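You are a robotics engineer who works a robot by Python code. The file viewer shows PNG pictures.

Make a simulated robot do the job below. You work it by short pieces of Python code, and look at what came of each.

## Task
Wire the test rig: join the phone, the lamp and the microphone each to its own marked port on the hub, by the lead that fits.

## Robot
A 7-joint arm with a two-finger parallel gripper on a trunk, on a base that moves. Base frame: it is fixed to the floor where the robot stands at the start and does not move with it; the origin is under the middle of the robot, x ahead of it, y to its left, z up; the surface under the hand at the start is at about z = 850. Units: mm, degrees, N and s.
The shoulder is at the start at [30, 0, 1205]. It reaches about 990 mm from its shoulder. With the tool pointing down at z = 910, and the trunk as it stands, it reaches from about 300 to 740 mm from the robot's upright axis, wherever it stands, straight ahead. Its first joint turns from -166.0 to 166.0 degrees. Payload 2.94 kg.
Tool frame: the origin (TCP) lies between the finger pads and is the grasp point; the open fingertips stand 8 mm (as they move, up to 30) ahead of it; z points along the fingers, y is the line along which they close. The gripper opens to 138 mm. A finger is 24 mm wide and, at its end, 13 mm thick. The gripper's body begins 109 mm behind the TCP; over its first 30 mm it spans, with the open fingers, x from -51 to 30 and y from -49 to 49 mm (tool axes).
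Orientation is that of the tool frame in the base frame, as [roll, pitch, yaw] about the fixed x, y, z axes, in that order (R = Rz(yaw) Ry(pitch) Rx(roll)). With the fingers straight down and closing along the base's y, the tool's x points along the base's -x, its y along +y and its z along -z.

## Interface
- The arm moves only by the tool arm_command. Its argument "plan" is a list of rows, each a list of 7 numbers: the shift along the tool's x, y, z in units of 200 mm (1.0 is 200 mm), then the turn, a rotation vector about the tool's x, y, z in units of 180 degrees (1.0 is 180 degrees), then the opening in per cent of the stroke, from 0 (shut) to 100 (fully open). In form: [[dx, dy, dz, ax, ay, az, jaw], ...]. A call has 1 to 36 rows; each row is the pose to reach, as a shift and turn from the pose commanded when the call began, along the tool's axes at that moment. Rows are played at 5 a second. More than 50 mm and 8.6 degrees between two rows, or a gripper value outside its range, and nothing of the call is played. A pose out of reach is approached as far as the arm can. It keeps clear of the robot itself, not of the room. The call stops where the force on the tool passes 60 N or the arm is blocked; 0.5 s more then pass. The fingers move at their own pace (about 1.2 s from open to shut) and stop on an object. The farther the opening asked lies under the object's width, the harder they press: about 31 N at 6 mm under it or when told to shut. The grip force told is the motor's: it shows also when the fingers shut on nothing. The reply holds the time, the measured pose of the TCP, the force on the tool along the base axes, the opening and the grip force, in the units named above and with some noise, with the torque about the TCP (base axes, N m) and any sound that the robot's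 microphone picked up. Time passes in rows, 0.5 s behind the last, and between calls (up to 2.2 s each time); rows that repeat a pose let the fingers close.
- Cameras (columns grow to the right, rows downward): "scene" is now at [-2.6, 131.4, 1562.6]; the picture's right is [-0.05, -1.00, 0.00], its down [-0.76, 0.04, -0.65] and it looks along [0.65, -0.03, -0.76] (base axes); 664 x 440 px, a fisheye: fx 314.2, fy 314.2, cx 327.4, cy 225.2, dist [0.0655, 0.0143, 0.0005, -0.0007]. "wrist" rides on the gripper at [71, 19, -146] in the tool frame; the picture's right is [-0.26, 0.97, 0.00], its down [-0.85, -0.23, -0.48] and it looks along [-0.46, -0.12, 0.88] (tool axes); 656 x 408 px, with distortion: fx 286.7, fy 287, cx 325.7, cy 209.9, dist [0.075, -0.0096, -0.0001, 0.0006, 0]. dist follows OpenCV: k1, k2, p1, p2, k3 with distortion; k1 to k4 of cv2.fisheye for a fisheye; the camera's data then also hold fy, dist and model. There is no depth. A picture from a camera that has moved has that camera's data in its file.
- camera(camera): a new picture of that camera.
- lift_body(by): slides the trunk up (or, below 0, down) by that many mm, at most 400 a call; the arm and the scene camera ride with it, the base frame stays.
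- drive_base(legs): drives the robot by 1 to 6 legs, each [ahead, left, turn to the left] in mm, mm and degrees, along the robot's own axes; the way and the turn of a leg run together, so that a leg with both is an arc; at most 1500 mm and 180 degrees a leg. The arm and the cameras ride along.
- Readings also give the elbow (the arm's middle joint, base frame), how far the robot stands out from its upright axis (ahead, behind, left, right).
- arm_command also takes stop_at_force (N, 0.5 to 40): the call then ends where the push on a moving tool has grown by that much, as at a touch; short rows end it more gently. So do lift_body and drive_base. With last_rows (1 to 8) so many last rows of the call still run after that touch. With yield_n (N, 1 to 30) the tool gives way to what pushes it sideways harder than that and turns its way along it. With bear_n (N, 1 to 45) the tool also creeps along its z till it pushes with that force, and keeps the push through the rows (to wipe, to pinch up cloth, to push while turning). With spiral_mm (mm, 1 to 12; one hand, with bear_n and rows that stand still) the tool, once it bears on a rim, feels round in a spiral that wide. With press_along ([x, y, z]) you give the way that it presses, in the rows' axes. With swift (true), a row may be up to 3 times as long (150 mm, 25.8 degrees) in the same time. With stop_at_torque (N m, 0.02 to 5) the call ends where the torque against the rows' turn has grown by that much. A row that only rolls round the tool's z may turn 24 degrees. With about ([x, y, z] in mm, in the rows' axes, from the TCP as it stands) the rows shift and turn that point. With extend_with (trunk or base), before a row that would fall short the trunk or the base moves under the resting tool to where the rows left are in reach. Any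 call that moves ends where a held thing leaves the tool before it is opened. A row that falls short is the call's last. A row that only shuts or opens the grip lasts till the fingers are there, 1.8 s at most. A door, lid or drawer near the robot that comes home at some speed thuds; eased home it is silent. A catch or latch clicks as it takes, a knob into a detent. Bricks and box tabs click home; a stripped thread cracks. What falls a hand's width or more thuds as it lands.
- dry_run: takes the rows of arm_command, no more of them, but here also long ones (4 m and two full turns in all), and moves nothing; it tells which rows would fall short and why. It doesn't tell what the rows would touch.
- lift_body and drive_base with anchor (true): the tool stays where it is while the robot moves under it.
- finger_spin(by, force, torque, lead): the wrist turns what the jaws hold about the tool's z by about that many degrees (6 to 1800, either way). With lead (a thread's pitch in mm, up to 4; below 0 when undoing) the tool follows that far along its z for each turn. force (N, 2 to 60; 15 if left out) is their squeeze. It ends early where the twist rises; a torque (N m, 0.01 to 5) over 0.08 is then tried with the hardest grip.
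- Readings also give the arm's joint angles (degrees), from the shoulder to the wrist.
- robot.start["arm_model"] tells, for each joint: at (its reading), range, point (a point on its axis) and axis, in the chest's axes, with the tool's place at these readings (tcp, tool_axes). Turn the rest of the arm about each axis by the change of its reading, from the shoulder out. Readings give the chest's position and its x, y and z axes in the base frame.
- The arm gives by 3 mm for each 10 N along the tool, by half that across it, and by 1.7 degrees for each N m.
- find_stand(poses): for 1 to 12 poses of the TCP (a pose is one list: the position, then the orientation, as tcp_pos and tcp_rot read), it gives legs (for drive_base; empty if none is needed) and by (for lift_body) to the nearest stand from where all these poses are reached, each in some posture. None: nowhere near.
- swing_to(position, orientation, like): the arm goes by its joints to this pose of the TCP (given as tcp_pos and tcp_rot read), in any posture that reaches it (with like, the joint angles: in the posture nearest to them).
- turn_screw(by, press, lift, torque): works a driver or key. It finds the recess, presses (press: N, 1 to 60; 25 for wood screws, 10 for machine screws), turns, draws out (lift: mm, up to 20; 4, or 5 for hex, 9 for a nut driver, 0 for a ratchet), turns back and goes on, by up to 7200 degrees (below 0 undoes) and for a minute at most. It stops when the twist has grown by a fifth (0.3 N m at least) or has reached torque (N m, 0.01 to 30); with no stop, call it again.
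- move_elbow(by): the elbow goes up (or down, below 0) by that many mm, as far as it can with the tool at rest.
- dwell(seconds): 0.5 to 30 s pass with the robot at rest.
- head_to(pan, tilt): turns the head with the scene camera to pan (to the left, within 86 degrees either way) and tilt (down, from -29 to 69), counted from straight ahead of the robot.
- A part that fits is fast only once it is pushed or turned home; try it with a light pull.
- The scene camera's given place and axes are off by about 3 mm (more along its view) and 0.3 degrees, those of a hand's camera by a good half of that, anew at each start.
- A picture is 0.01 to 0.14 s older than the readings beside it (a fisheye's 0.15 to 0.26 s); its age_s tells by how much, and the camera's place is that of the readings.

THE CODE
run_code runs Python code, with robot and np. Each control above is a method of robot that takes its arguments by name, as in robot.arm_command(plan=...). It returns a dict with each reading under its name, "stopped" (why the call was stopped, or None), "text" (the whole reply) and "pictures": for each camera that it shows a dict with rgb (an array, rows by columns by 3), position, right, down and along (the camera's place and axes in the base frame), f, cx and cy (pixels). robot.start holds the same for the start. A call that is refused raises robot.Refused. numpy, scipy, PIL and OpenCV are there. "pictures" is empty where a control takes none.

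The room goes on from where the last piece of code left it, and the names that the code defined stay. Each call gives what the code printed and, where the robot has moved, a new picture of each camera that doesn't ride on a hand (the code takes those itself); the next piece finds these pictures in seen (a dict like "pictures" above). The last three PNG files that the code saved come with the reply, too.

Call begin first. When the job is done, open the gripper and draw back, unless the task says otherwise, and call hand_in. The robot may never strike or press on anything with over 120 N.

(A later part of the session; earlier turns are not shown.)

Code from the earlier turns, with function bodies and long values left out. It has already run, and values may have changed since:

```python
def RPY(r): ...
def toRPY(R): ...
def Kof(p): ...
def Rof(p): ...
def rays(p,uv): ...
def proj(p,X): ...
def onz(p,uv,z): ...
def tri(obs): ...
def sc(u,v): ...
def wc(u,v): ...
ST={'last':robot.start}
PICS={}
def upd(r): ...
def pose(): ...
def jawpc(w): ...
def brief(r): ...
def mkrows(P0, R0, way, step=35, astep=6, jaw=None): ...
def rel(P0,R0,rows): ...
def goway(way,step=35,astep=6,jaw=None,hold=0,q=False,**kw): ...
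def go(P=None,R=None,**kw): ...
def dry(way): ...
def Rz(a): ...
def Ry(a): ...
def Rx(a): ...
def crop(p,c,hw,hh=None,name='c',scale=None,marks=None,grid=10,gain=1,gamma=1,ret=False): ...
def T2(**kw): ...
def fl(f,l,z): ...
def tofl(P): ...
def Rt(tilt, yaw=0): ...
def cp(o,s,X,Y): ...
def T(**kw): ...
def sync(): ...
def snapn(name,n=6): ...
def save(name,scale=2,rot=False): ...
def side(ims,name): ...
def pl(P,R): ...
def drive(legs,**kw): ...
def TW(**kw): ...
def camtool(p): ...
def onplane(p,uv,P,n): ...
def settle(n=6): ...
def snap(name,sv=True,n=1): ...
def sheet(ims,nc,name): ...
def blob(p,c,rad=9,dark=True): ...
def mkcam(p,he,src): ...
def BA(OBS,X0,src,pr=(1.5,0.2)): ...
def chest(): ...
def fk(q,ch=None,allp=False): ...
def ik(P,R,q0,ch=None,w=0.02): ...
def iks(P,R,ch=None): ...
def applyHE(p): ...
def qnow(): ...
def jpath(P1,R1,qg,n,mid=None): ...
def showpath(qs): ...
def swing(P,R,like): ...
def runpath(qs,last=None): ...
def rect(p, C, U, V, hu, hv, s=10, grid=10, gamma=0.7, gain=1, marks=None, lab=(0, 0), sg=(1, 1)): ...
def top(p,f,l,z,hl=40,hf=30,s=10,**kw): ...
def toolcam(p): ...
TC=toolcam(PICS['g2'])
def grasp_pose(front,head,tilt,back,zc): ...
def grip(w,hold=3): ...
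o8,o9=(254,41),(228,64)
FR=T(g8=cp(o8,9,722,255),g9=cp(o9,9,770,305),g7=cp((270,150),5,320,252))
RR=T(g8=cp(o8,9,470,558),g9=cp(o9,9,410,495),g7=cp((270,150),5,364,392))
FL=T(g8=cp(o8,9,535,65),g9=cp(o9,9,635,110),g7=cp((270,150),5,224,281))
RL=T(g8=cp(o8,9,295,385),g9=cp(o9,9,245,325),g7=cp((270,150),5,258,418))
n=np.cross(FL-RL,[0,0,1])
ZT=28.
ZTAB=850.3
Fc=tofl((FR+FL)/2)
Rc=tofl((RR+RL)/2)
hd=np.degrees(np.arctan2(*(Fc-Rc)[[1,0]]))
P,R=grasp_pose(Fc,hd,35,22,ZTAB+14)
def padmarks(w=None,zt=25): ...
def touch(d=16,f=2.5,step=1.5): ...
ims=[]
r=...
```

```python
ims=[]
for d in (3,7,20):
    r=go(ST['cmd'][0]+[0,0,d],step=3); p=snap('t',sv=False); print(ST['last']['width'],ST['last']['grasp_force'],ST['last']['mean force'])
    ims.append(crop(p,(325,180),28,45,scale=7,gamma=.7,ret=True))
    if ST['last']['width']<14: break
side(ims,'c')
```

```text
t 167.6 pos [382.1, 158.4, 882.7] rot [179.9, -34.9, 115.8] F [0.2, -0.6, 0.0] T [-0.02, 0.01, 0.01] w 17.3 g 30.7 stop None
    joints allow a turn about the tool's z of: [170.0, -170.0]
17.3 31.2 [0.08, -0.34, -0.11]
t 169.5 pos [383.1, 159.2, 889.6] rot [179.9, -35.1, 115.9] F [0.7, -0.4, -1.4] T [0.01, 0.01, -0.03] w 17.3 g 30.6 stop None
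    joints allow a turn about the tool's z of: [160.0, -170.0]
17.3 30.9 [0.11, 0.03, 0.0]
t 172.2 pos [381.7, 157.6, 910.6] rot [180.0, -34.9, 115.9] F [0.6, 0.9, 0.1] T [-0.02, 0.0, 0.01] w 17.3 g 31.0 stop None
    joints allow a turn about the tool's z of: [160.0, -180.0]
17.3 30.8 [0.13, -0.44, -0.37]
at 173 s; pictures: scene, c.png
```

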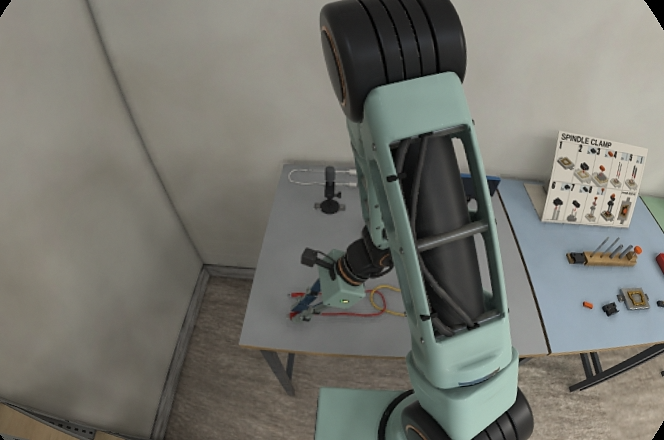

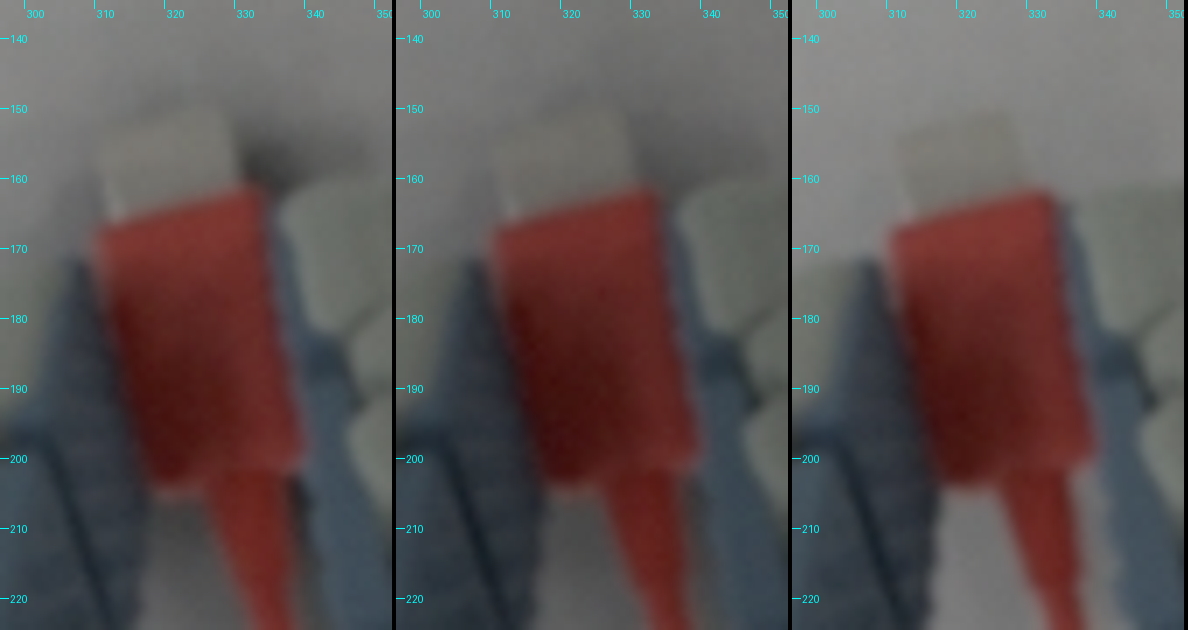

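```python
PICS['held']=PICS['t']
def plugframe(tilt):
    t=np.radians(tilt); return np.array([np.cos(t),0,np.sin(t)]),np.array([np.sin(t),0,-np.cos(t)])
aT,nT=plugframe(35)
def inhand(p,off,aT,nT,c=20,**kw):
    q=dict(TC); q['rgb']=PICS[p]['rgb']
    return rect(q,-nT*off+aT*c,[0,1,0],aT,20,25,s=14,grid=5,lab=(0,c),**kw)
side([inhand('held',23.4,aT,nT,20),inhand('held',25.2,aT,nT,20)],'c')
r=goway([(fl(420,60,960),ST['cmd'][1]),(fl(540,-20,1000),Rt(-30,-70))],step=20); print(qnow(),tofl(r['elbow']))
tg=(fl(640,-200,990),Rt(55,0.7))
qs=jpath(*tg,[10,38,0,133,-12,-46,3],8,mid=fl(30,0,10)); showpath(qs)
```

```text
t 175.8 pos [530.3, 103.4, 999.5] rot [-179.9, -30.4, 123.1] F [0.2, 0.0, 0.3] T [0.0, -0.03, -0.01] w 17.3 g 31.1 stop None
    joints allow a turn about the tool's z of: [150.0, -300.0]
[-26.4  33.  -30.8 114.8  51.7  62.6  32.7] [ 351.07  -77.08 1486.7 ]
Traceback (most recent call last):
  File "code40", line 12, in <module>
    qs=jpath(*tg,[10,38,0,133,-12,-46,3],8,mid=fl(30,0,10)); showpath(qs)
  File "code28", line 11, in jpath
    q0=qnow(); P0=pose()[0]; q1,e=ik(P1,R1,np.array(qg,float),w=np.array([.001,.001,.05,.001,.001,.001,.001])); assert e<1,e
                                                                                                                       ^^^
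AssertionError: 1.1494218536156846
at 176 s; pictures: scene, c.png
```

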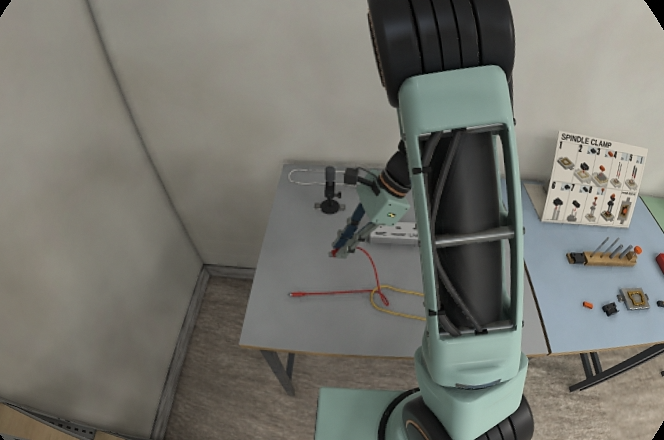

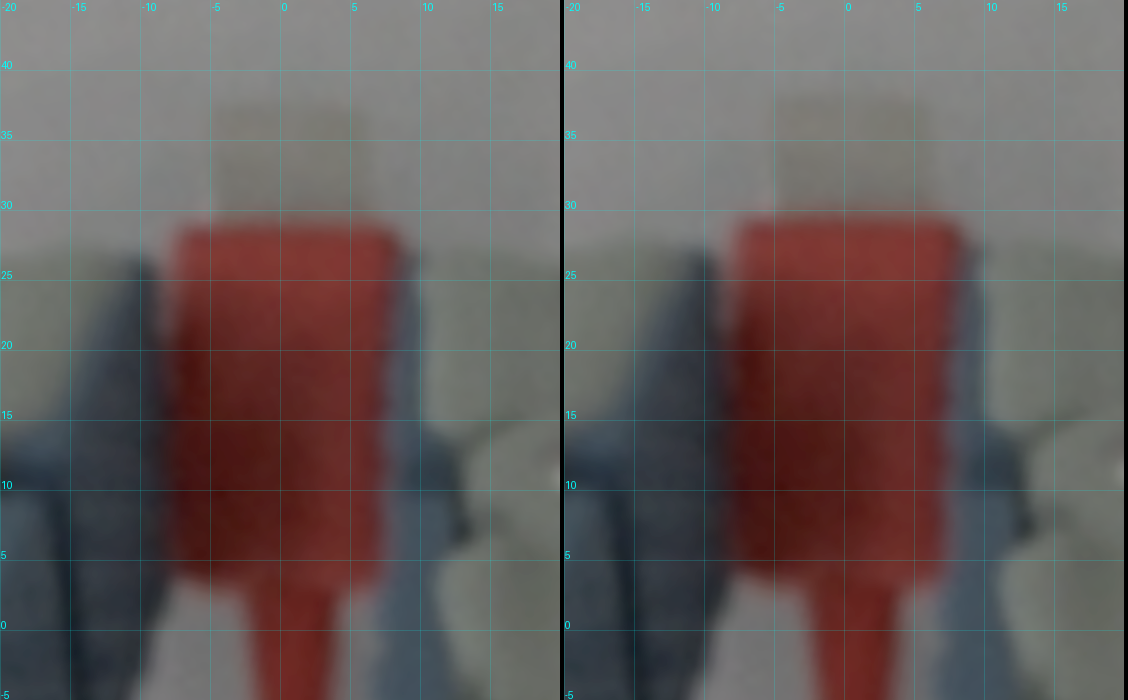

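```python
r=drive([[-70,0,0]],anchor=True); settle(); sync(); print(qnow())
tg=(fl(640,-200,990),Rt(55,0.7))
qs=jpath(*tg,[10,38,0,133,-12,-46,3],8,mid=fl(10,0,10)); showpath(qs)
```

```text
t 177.9 pos [530.5, 104.7, 998.8] rot [-179.9, -30.4, 123.1] F [-0.7, 0.2, -0.6] T [0.02, 0.0, 0.02] w 17.3 g 30.7 stop None
   dt 2.1 base [83.4, -148.8, 13.4] fl [  47.5  -163.83    0.  ] [593.0, 283.0, 283.0, 283.0]
[-23.7  41.2 -30.6  99.9  52.1  68.9  36.8]
[-23.  35. -27. 104.  44.  55.  33.] tcp [ 557.  -41. 1002.] z [-0.03  0.34 -0.94] x [-0.48  0.82  0.31] cam [ 544.  -24. 1164.] elb [ 297.  -81. 1478.]
[-23.  30. -23. 109.  37.  41.  28.] tcp [ 573.  -64. 1004.] z [ 0.12  0.21 -0.97] x [-0.62  0.78  0.1 ] cam [ 526.  -28. 1157.] elb [ 275.  -90. 1496.]
[-22.  27. -19. 114.  29.  27.  24.] tcp [ 587.  -86. 1005.] z [ 0.26  0.1  -0.96] x [-0.72  0.68 -0.13] cam [ 509.  -39. 1141.] elb [ 260.  -99. 1508.]
[-19.  25. -15. 119.  21.  13.  20.] tcp [ 600. -109. 1004.] z [ 0.4   0.02 -0.91] x [-0.77  0.54 -0.33] cam [ 495.  -58. 1119.] elb [ 254. -108. 1513.]
[-15.  25. -11. 124.  14.  -1.  15.] tcp [ 612. -132. 1003.] z [ 0.53 -0.03 -0.85] x [-0.78  0.38 -0.5 ] cam [ 485.  -83. 1094.] elb [ 256. -119. 1514.]
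[ -9.  26.  -8. 128.   6. -15.  11.] tcp [ 623. -155. 1000.] z [ 0.64 -0.04 -0.77] x [-0.74  0.22 -0.63] cam [ 480. -114. 1068.] elb [ 267. -134. 1509.]
[ -2.  29.  -4. 131.  -2. -28.   7.] tcp [ 632. -177.  995.] z [ 0.74 -0.03 -0.67] x [-0.67  0.08 -0.74] cam [ 478. -149. 1043.] elb [ 285. -156. 1498.]
[  7.  34.   0. 133.  -9. -42.   3.] tcp [ 640. -200.  990.] z [ 0.82  0.01 -0.57] x [-0.57 -0.01 -0.82] cam [ 479. -183. 1016.] elb [ 307. -189. 1480.]
at 179 s; pictures: scene
```

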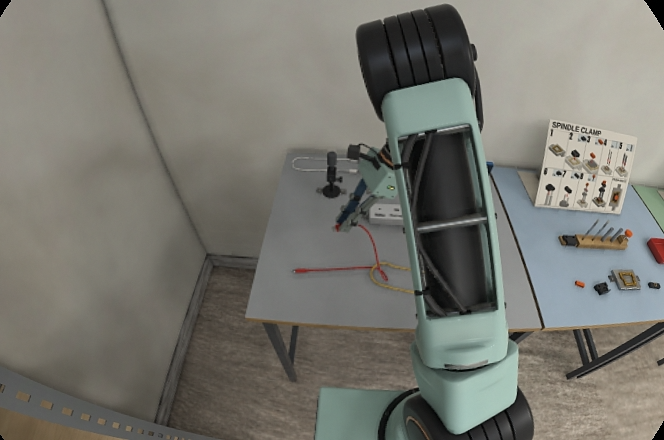

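```python
r=runpath([qs[i] for i in (1,3,5,7)],tg)
p=snap('i1')
def scene(name='sc',c=(380,250),hw=130,hh=100,**kw):
    p=robot.camera(camera='scene')['pictures']['scene']; PICS[name]=p; crop(p,c,hw,hh,name,grid=50,**kw); return p
scene()
```

```text
t 184.4 pos [669.2, -48.5, 989.5] rot [179.9, 54.9, -166.3] F [0.2, -0.3, -0.3] T [0.06, 0.01, -0.01] w 17.3 g 30.5 stop None
[  7.   34.3  -0.5 133.   -9.5 -42.3   3. ]
sc origin 250 150 scale 4
at 186 s; pictures: scene, i1.png, sc.png
```

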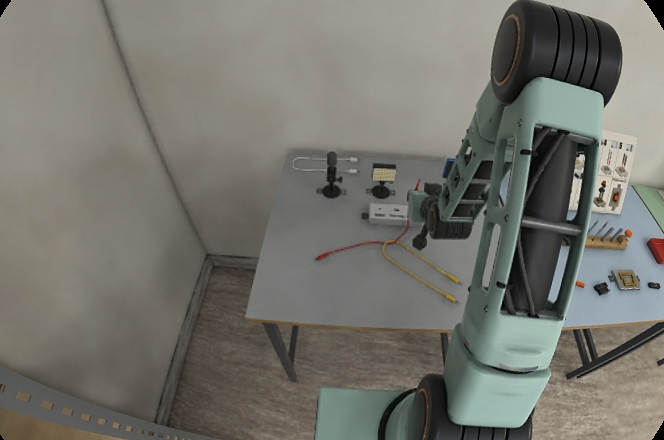

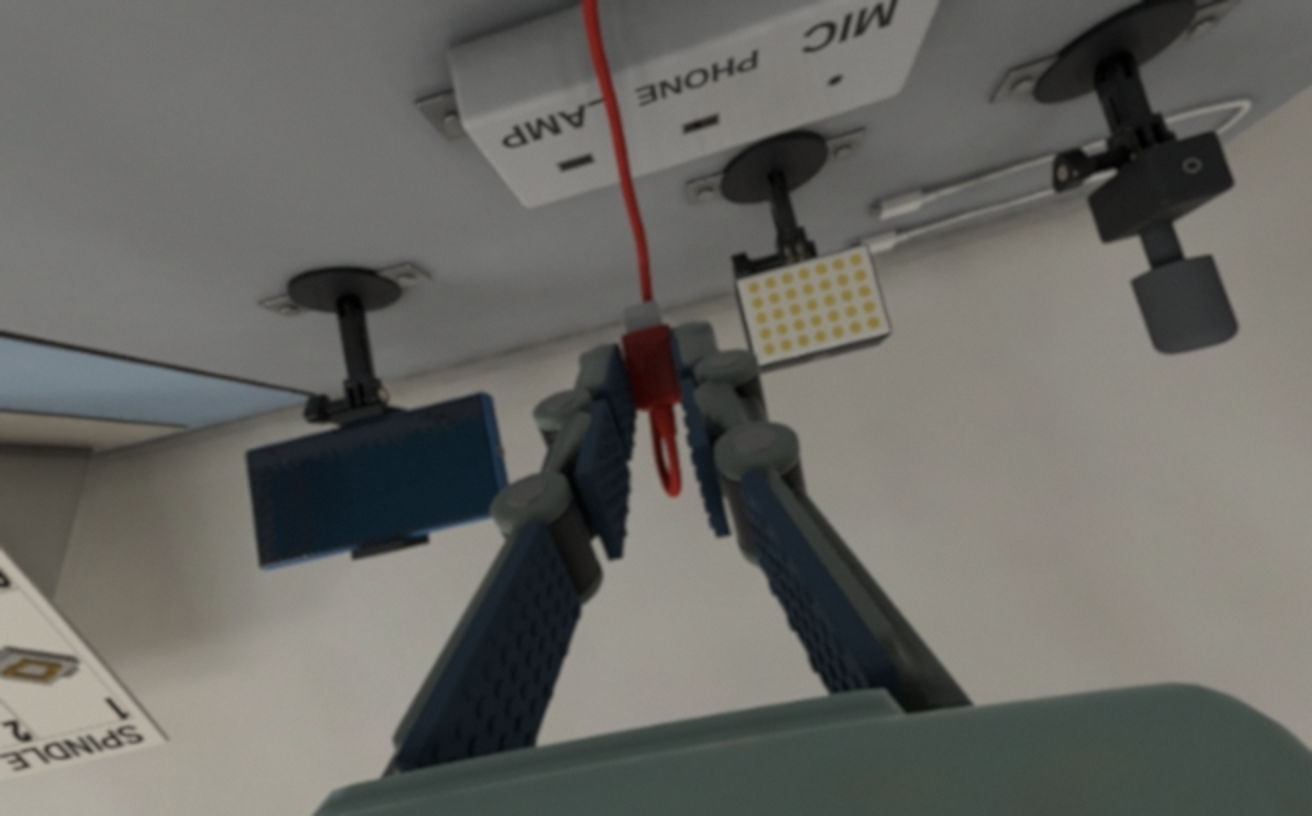

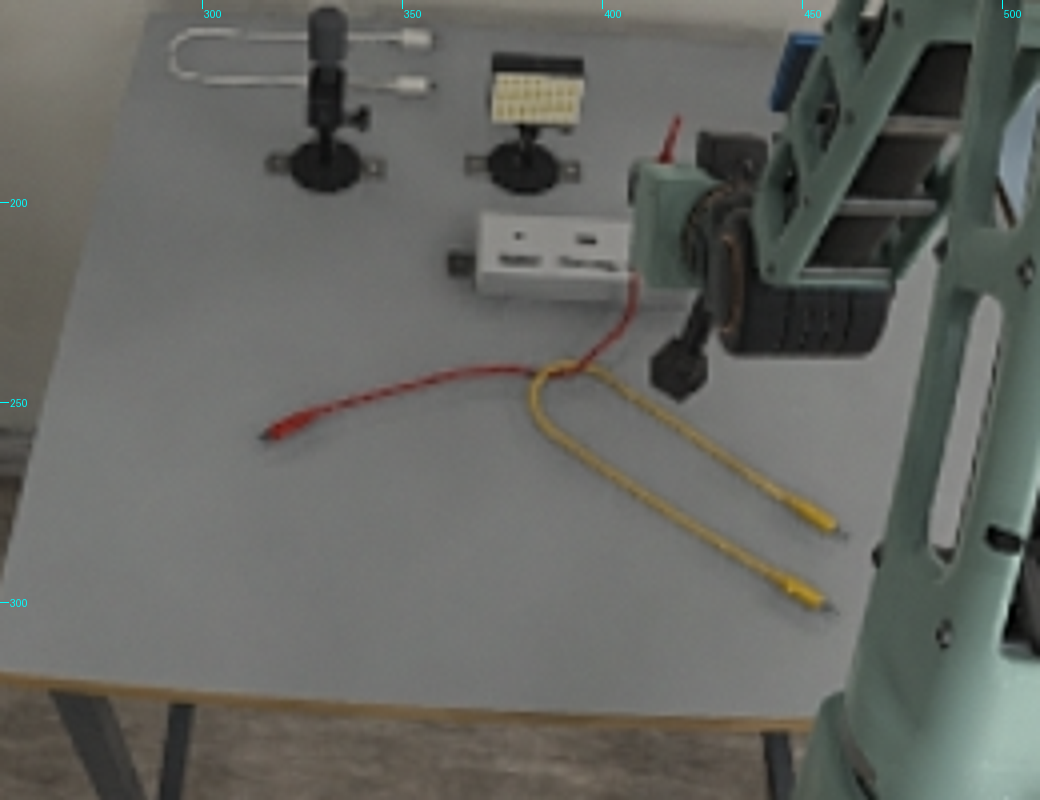

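```python
HZ=880.5
HOLE={'mic':fl(691.5,-113.8,HZ),'phone':fl(692.1,-163.9,HZ),'lamp':fl(692.7,-213.9,HZ)}
tipT=aT*38.3-nT*27.4
RI=Rt(55,0.7)
def tip():
    P,R=pose(); return P+R@tipT
def gotip(X,R=None,**kw):
    R=ST['cmd'][1] if R is None else R
    return go(np.array(X)-R@tipT,R,**kw)
r=gotip(HOLE['lamp']+fl(0,-25,50),RI,step=15)
r=gotip(HOLE['lamp']+fl(0,-20,15),RI,step=10)
r=gotip(HOLE['lamp']+fl(0,0,15),RI,step=10)
p=snap('i2',sv=False,n=2); print(tofl(tip()))
crop(p,(320,160),70,55,'c',gamma=.8,marks=proj(p,[HOLE['lamp'],HOLE['phone'],tip()]))
scene()
```

```text
t 186.7 pos [701.9, -81.2, 968.4] rot [179.8, 54.9, -166.5] F [0.1, 0.2, 0.4] T [0.01, 0.0, 0.0] w 17.3 g 30.9 stop None
    joints allow a turn about the tool's z of: [300.0, -280.0]
t 187.9 pos [702.7, -76.3, 934.8] rot [180.0, 54.9, -166.4] F [0.5, 0.4, 0.5] T [0.02, 0.02, -0.05] w 17.3 g 31.3 stop None
    joints allow a turn about the tool's z of: [300.0, -280.0]
t 188.7 pos [697.0, -56.7, 934.6] rot [-179.9, 54.9, -166.4] F [0.0, -0.1, 0.1] T [-0.02, 0.02, -0.01] w 17.3 g 30.9 stop None
    joints allow a turn about the tool's z of: [300.0, -280.0]
[ 693.57 -213.37  896.25]
c origin 250 105 scale 8
sc origin 250 150 scale 4
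at 191 s; pictures: scene, c.png, sc.png
```

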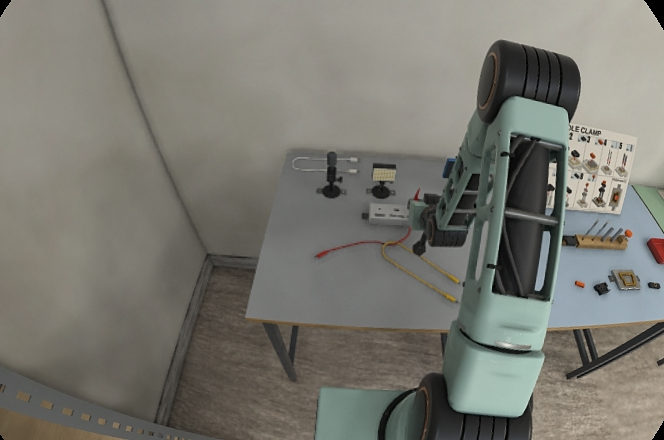

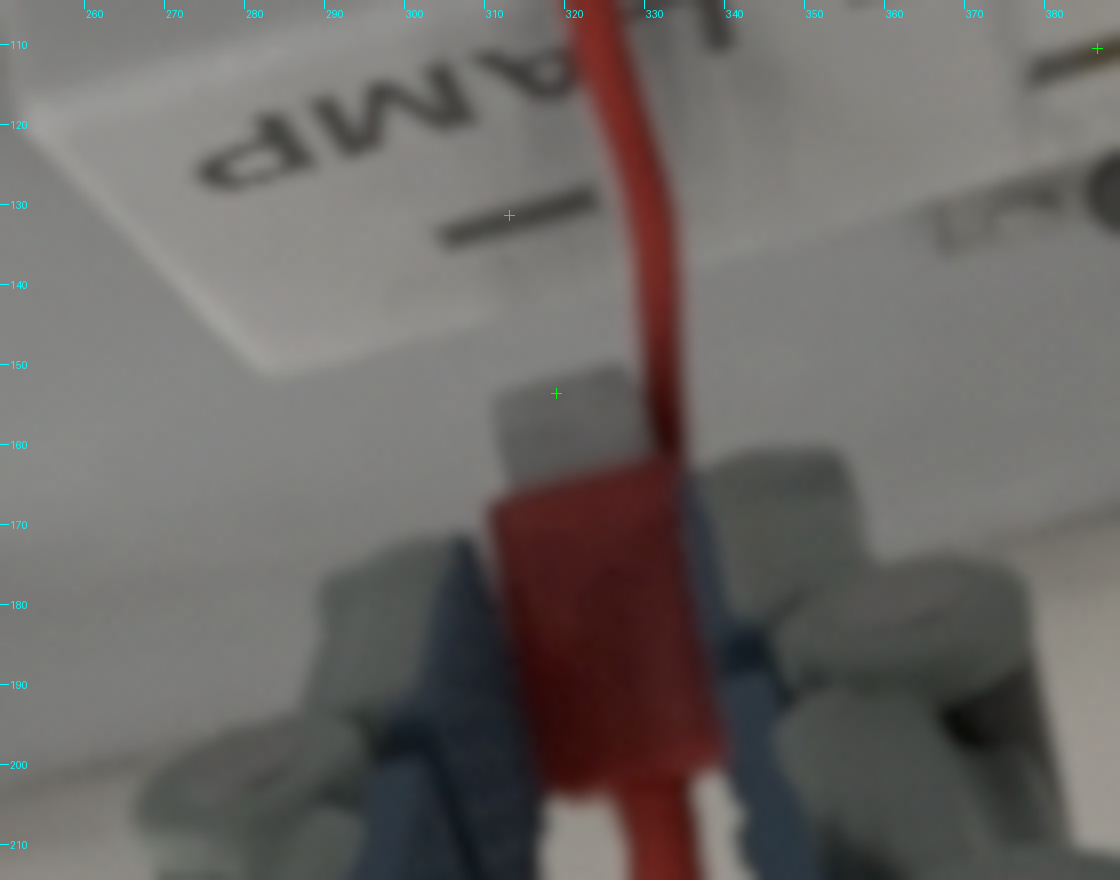

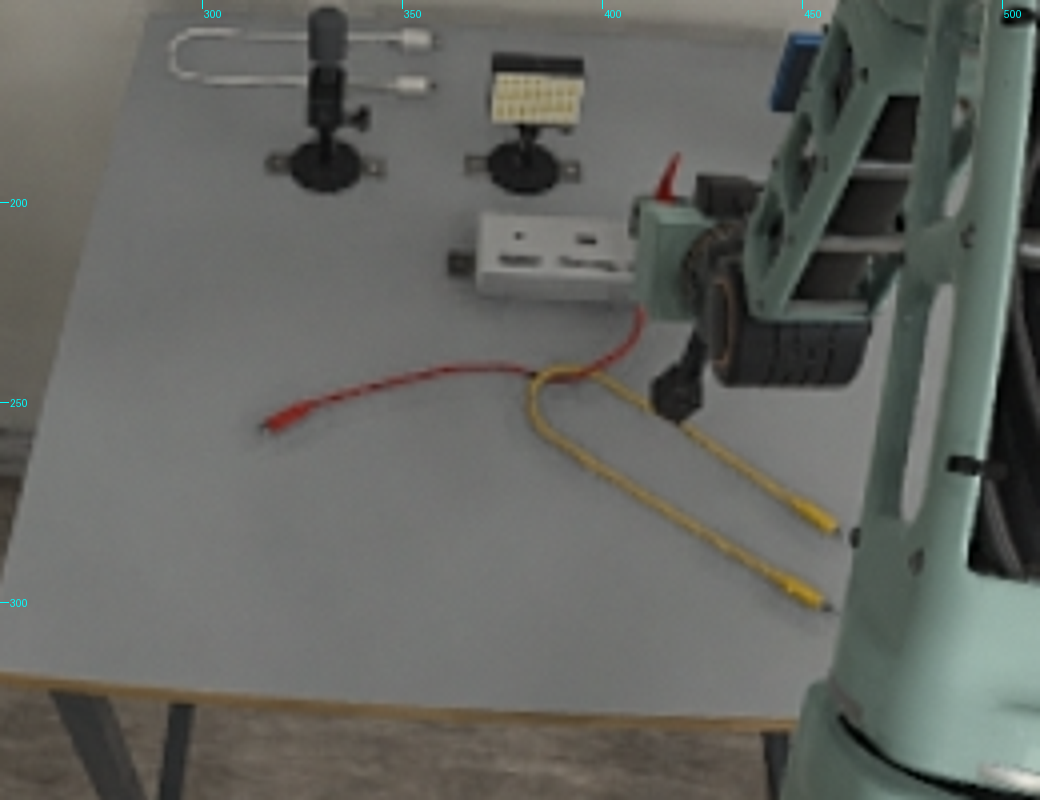

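```python
r=gotip(HOLE['lamp']+fl(0,-16,5),RI,step=5)
r=go(ST['cmd'][0]-[0,0,10],step=1,stop_at_force=1.5)
p=snap('i3',sv=False,n=2); print(tofl(tip()),ST['last']['mean force'])
crop(p,(325,160),45,40,'c',gamma=.8,marks=proj(p,[HOLE['lamp'],tip()]))
```

```text
t 192.7 pos [700.5, -73.5, 924.2] rot [180.0, 54.9, -166.5] F [-0.5, -0.3, 0.3] T [0.03, 0.02, 0.0] w 17.3 g 31.1 stop None
    joints allow a turn about the tool's z of: [300.0, -280.0]
t 194.8 pos [699.8, -72.2, 919.8] rot [180.0, 54.9, -166.5] F [-0.4, -0.2, 0.9] T [0.04, 0.03, 0.0] w 17.3 g 30.5 stop stopped in row 7: the force on the tool changed by as much as was asked; the commanded pose now lies on the row's line, as far along as the tool got
    joints allow a turn about the tool's z of: [300.0, -280.0] | stopped in row 7: the force on the tool changed by as much as was asked; the commanded pose now lies on the row's line, as far along as the tool got
[ 692.56 -228.74  881.45] [0.25, 0.13, 0.0]
c origin 280 120 scale 11
at 196 s; pictures: scene, c.png
```

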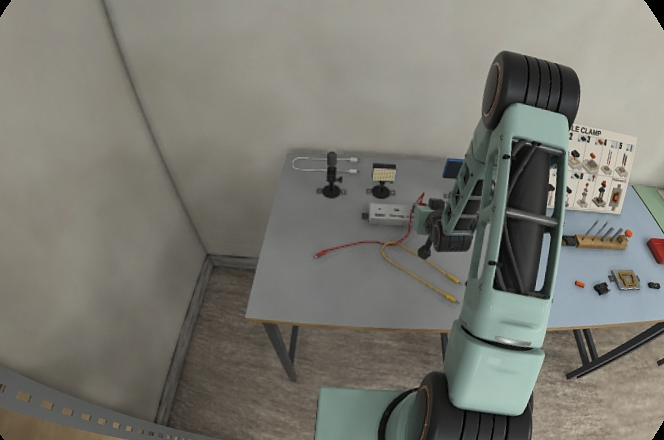

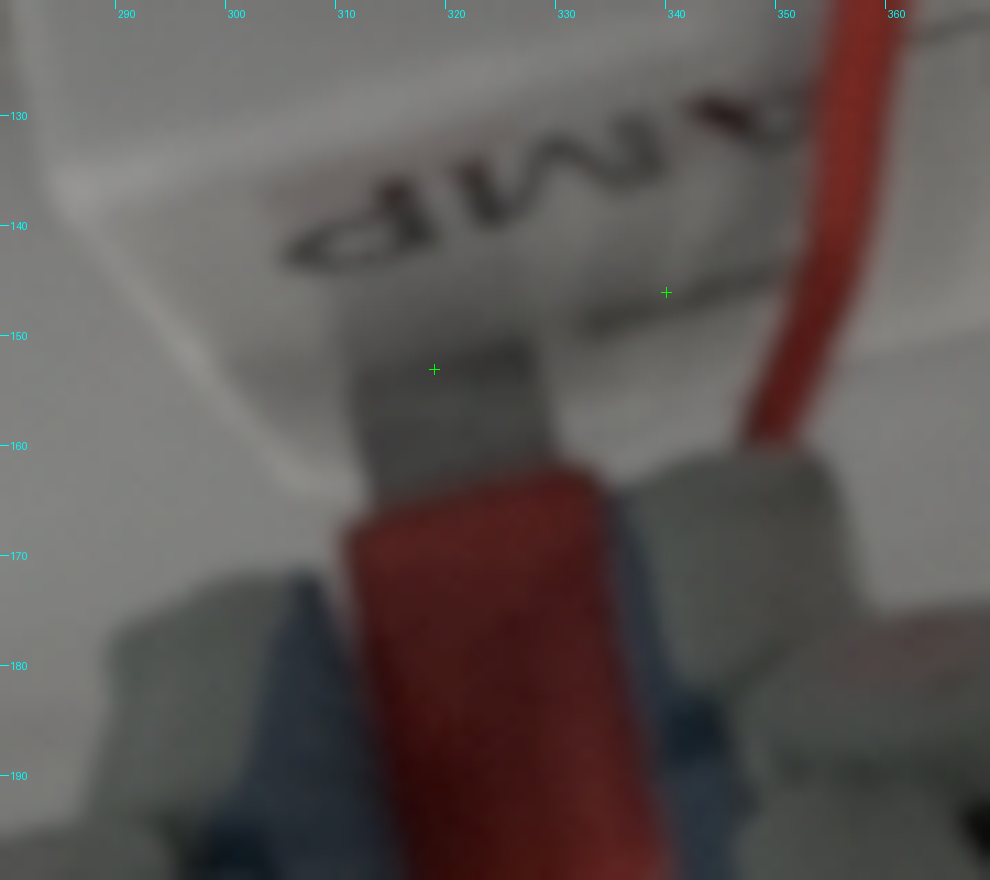

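```python
r=gotip(HOLE['lamp']+fl(0,-15,2.5),RI,step=2)
r=gotip(HOLE['lamp']+fl(0,27,2.5),RI,step=4,stop_at_force=4)
r=gotip(HOLE['lamp']+fl(0,0,3),RI,step=4)
p=snap('i4',sv=False,n=2); print(tofl(tip()),ST['last']['mean force'])
crop(p,(335,150),60,45,'c',gamma=.8,marks=proj(p,[HOLE['lamp'],tip()]))
```

```text
t 196.8 pos [702.1, -73.9, 920.8] rot [179.9, 54.8, -166.0] F [0.0, 0.9, 0.4] T [0.04, -0.01, -0.02] w 17.3 g 31.0 stop None
    joints allow a turn about the tool's z of: [300.0, -280.0]
t 199.4 pos [691.0, -33.8, 921.5] rot [179.9, 54.8, -165.9] F [0.4, 0.9, -0.5] T [0.03, 0.02, 0.0] w 17.3 g 30.3 stop None
    joints allow a turn about the tool's z of: [290.0, -280.0]
t 201.2 pos [697.9, -58.3, 922.7] rot [179.9, 54.8, -166.0] F [0.5, 0.1, 0.4] T [0.0, 0.01, 0.01] w 17.3 g 30.8 stop None
    joints allow a turn about the tool's z of: [290.0, -280.0]
[ 691.92 -213.2   883.5 ] [0.15, 0.31, 0.35]
c origin 275 105 scale 10
at 203 s; pictures: scene, c.png
```

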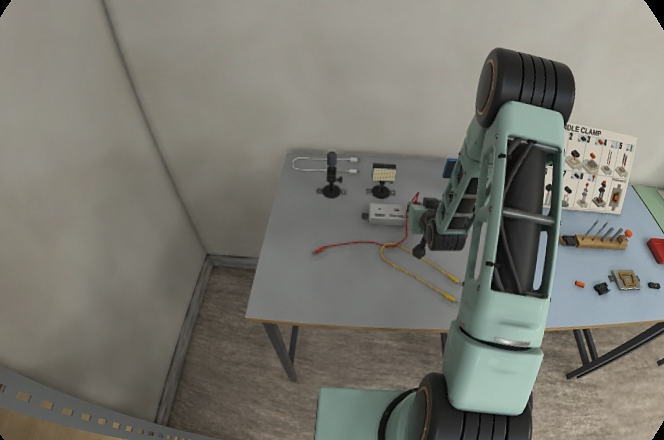

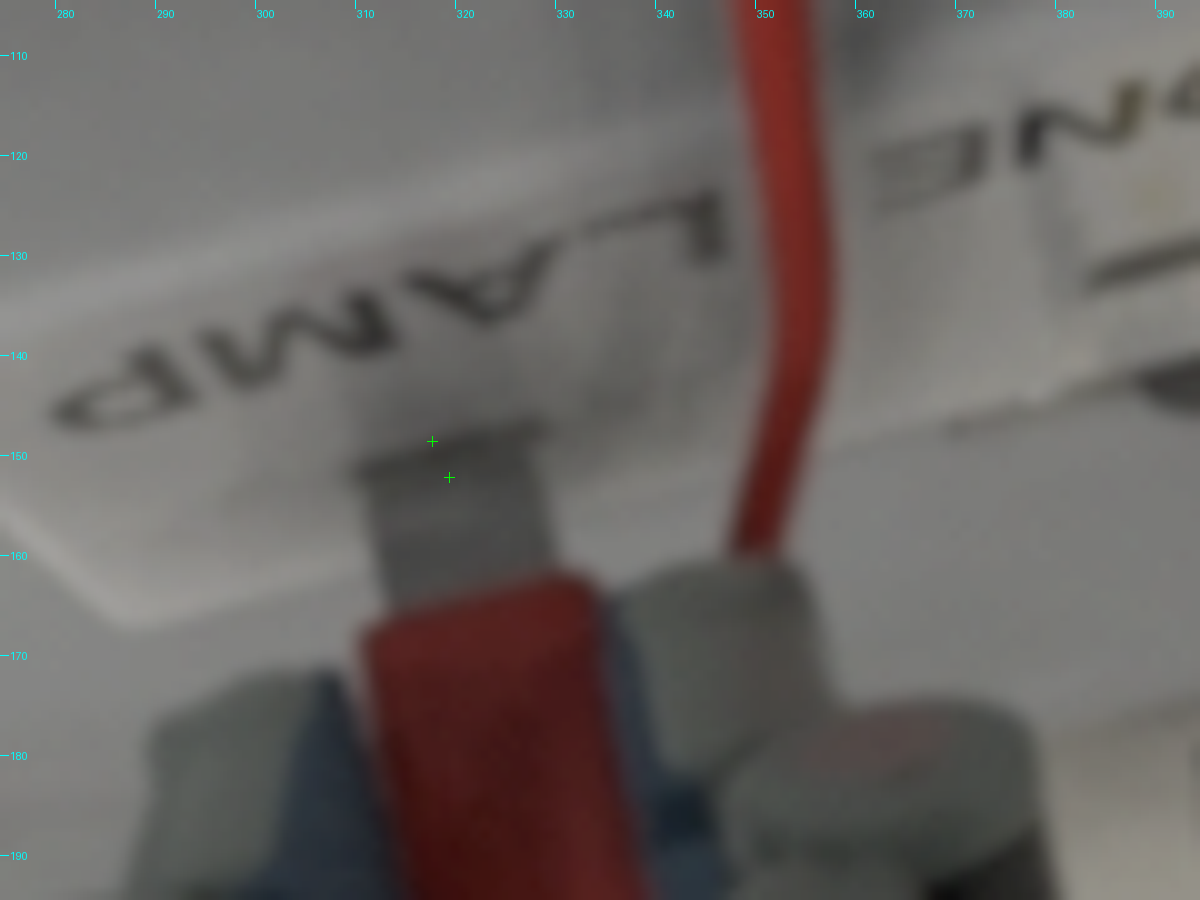

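```python
r=go(ST['cmd'][0]-[0,0,10],step=1,stop_at_force=3)
p=snap('i5',sv=False,n=2); print(tofl(tip()),ST['last']['mean force'])
crop(p,(325,160),45,40,'c',gamma=.8,marks=proj(p,[HOLE['lamp'],tip()]))
```

```text
t 204.6 pos [697.3, -59.7, 916.2] rot [179.9, 55.3, -166.0] F [0.8, 1.7, 0.4] T [0.02, -0.03, 0.01] w 17.3 g 30.3 stop stopped in row 6: the force on the tool changed by as much as was asked; the commanded pose now lies on the row's line, as far along as the tool got
    joints allow a turn about the tool's z of: [290.0, -280.0] | stopped in row 6: the force on the tool changed by as much as was asked; the commanded pose now lies on the row's line, as far along as the tool got
[ 693.17 -215.41  878.3 ] [2.54, 1.16, 0.05]
c origin 280 120 scale 11
at 207 s; pictures: scene, c.png
```

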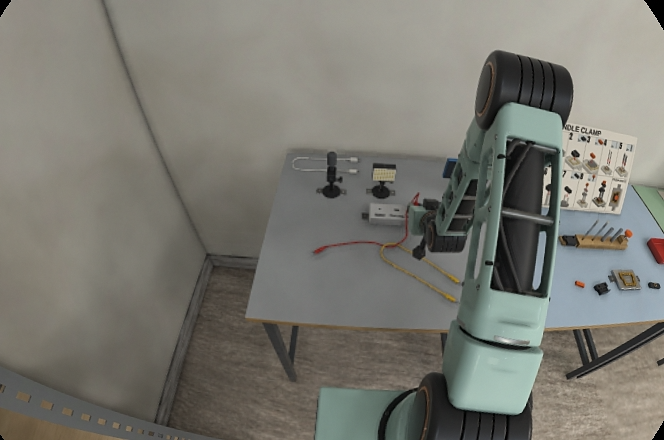

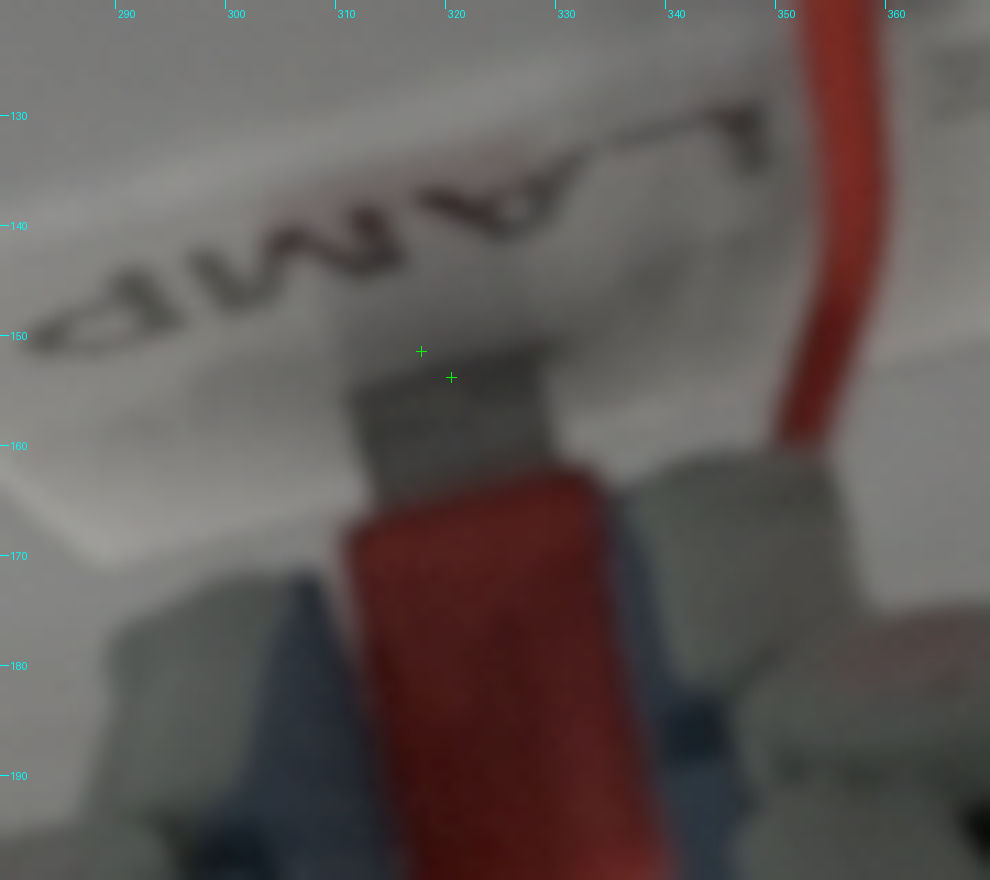

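```python
def F():
    r=upd(robot.dwell(seconds=0.8)); return np.array(r['mean force'])
def push(d,n,dz=1.0,fmax=15,k=0.12,verbose=True):
    d=np.array(d,float)
    for i in range(n):
        f=F(); fa=-f@d; lat=f+fa*d
        if verbose: print(i,'tip',tofl(tip()).round(1),'F',tofl(f).round(1),'w',ST['last']['width'])
        if fa>fmax: break
        r=go(ST['cmd'][0]+d*dz+np.clip(lat*k,-.6,.6),q=True)
        ex=[l for l in r['text'].split('\n') if 'sound' in l or 'click' in l or 'heard' in l]
        if ex or r['stopped']: print('   ',ex,r['stopped'])
        if r['stopped']: break
    f=F(); print('end tip',tofl(tip()).round(1),'F',tofl(f).round(1))
push([0,0,-1],6,fmax=10)
p=snap('i6',sv=False,n=2)
crop(p,(325,170),45,40,'c',gamma=.8)
```

```text
0 tip [ 693.2 -215.4  878.3] F [2.8 0.5 0.1] w 17.3
1 tip [ 693.3 -215.4  878. ] F [0.6 0.4 2.6] w 17.3
2 tip [ 692.7 -215.5  878.3] F [0.5 0.1 3.6] w 17.3
3 tip [ 692.7 -215.4  878. ] F [0.3 0.7 4.5] w 17.3
4 tip [ 694.5 -213.4  878.8] F [-0.1  0.4  5.5] w 17.3
5 tip [ 692.6 -214.8  877. ] F [-0.4  0.2  6.1] w 17.3
end tip [ 692.6 -214.8  877. ] F [-0.1  0.3  5.9]
c origin 280 130 scale 11
at 216 s; pictures: scene, c.png
```

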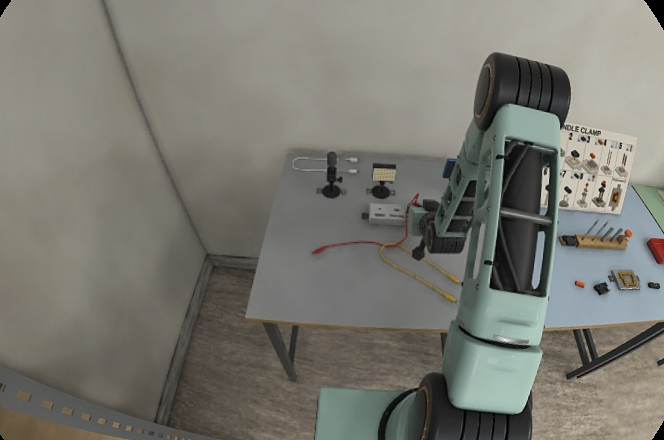

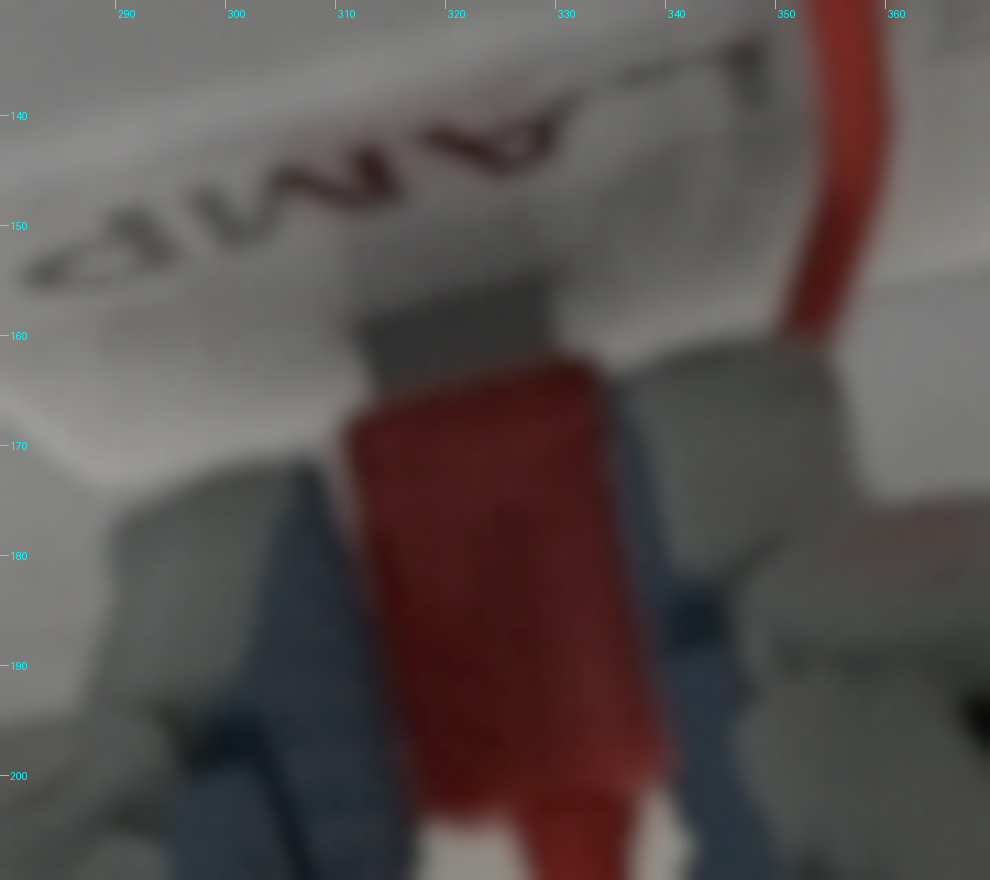

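```python
push([0,0,-1],12,fmax=15)
p=snap('i7',sv=False,n=2)
crop(p,(325,170),45,40,'c',gamma=.7)
```

```text
0 tip [ 692.6 -214.8  877. ] F [-0.2  0.2  5.8] w 17.3
1 tip [ 694.5 -213.7  877.3] F [-0.6 -0.3  7.5] w 17.3
2 tip [ 693.8 -214.1  876.2] F [-0.6  0.4  9. ] w 17.3
3 tip [ 693.8 -214.1  876.2] F [-1.   0.1  8.8] w 17.3
4 tip [ 693.7 -213.9  875.2] F [-1.4  0.2 10.4] w 17.3
5 tip [ 693.7 -214.8  873.4] F [ 0.1 -0.3  7.5] w 17.3
    ['heard: snap'] None
6 tip [ 694.  -214.2  871.7] F [1.1 0.  7.8] w 17.3
7 tip [ 692.9 -215.6  871.5] F [-0.2  0.3  8.9] w 17.3
8 tip [ 692.8 -215.6  871.6] F [-0.5  0.1 10.6] w 17.3
!! off by [-0.77 -0.56  8.2 ]
9 tip [ 692.9 -215.6  871.5] F [-2.   1.2 13.9] w 17.3
10 tip [ 692.9 -215.6  871.6] F [-2.1  0.5 15.7] w 17.3
end tip [ 692.9 -215.6  871.6] F [-2.1  0.5 15.6]
c origin 280 130 scale 11
at 231 s; pictures: scene, c.png
```

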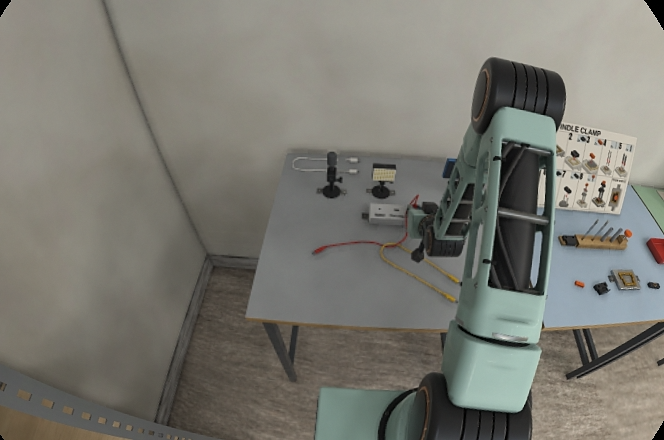

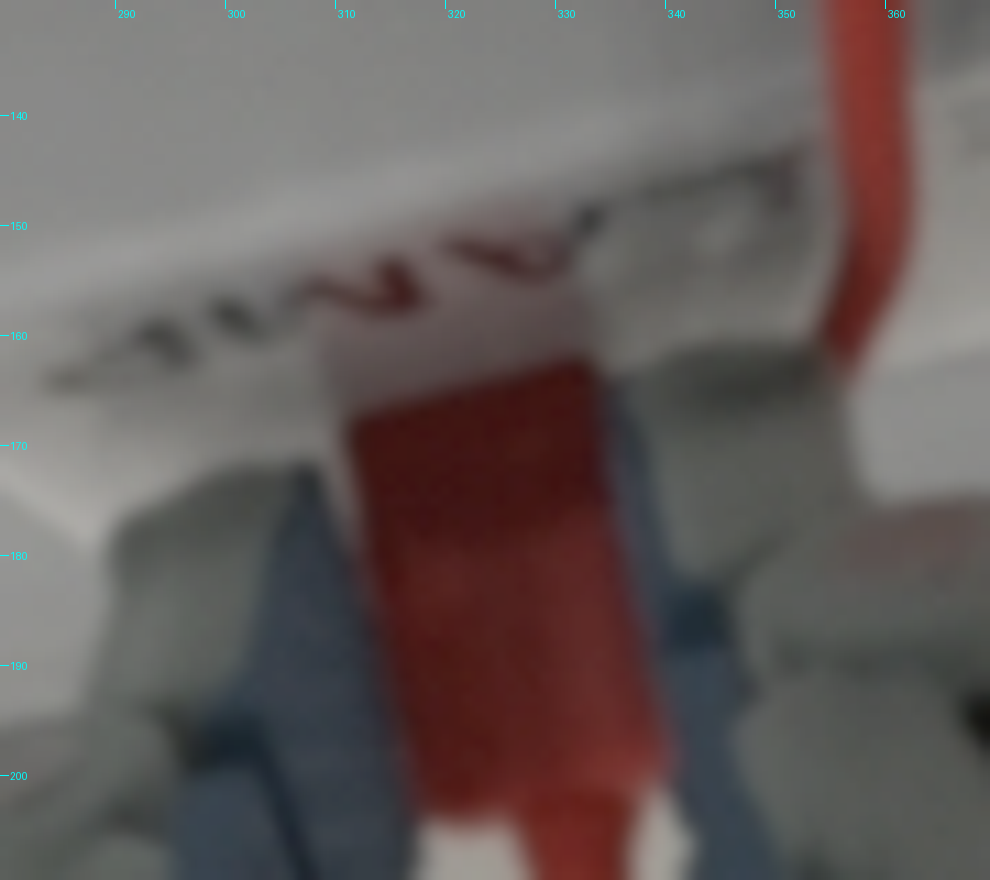

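```python
def relax(d,target=0,n=12):
    d=np.array(d,float)
    for i in range(n):
        f=F(); fa=-f@d; lat=f+fa*d
        print(i,'tip',tofl(tip()).round(1),'F',tofl(f).round(1))
        if abs(fa-target)<0.8: break
        Pc=ST['cmd'][0]-d*np.clip((fa-target)*0.35,-3,3)+np.clip(lat*0.12,-.6,.6)
        go(Pc,q=True); ST['cmd']=(Pc,ST['cmd'][1])
relax([0,0,-1],-2.5)
relax([0,0,-1],0.5)
```

```text
0 tip [ 692.9 -215.6  871.6] F [-2.4  0.5 15.9]
1 tip [ 692.8 -215.7  871.5] F [-0.5  0.3 10.6]
2 tip [ 692.8 -215.5  871.5] F [2.3 0.  4. ]
3 tip [ 692.8 -215.5  871.5] F [2.9 0.1 0.2]
4 tip [ 692.8 -215.6  871.6] F [ 1.   2.  -1.4]
!! off by [ 0.67 -0.42 -8.08]
5 tip [ 692.9 -215.5  871.6] F [-0.4  1.3 -2.8]
0 tip [ 692.8 -215.5  871.5] F [-0.8  1.  -3.7]
1 tip [ 692.7 -215.5  871.5] F [ 0.5  0.4 -1.6]
2 tip [ 692.9 -215.6  871.5] F [0.1 0.2 2.2]
3 tip [ 692.7 -215.6  871.5] F [0.5 0.4 0.6]
at 242 s; pictures: scene
```

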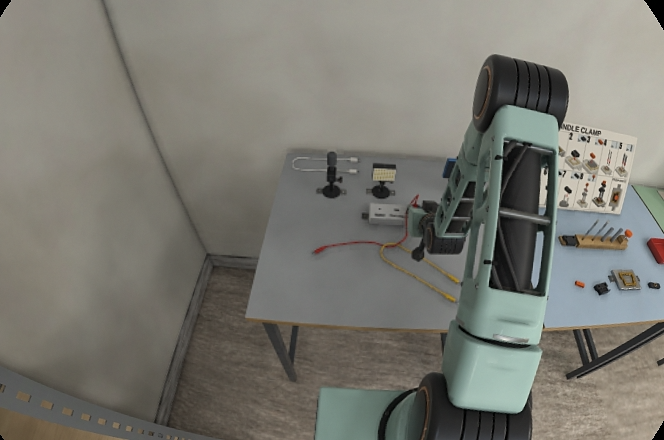

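```python
sync()
r=grip(25,3); settle(); sync()
P,R=ST['cmd']
r=go(P-R[:,2]*20+[0,0,3],step=5); r=go(P-R[:,2]*70+[0,0,10],step=15)
p=snap('i8')
r=go(fl(560,-230,1080),Rt(45,0),jaw=50); print(qnow())
p=snap('i9')
```

```text
t 243.1 pos [697.0, -59.7, 909.8] rot [180.0, 54.9, -165.9] F [-0.3, 0.2, -0.2] T [0.0, -0.03, -0.02] w 24.9 g 0.1 stop None
    mean force: [0.03, 0.13, 0.47] | joints allow a turn about the tool's z of: [290.0, -280.0]
t 245.5 pos [681.0, -62.8, 923.5] rot [180.0, 54.9, -165.9] F [-0.4, -0.4, 0.9] T [-0.01, -0.01, 0.02] w 24.9 g 0.1 stop None
    joints allow a turn about the tool's z of: [290.0, -280.0]
t 246.6 pos [642.4, -73.2, 958.2] rot [179.9, 55.1, -165.9] F [0.5, -0.2, -0.1] T [-0.05, 0.02, 0.02] w 24.9 g 0.1 stop None
    joints allow a turn about the tool's z of: [300.0, -280.0]
t 248.9 pos [599.1, -97.8, 1081.1] rot [-179.9, 45.2, -166.5] F [0.4, 0.2, 0.1] T [0.01, -0.01, 0.0] w 68.3 g 0.0 stop None
    joints allow a turn about the tool's z of: [300.0, -290.0]
[ 20.7   8.4   6.8 140.2 -35.2 -15.6  23.7]
at 250 s; pictures: scene, i8.png, i9.png
```

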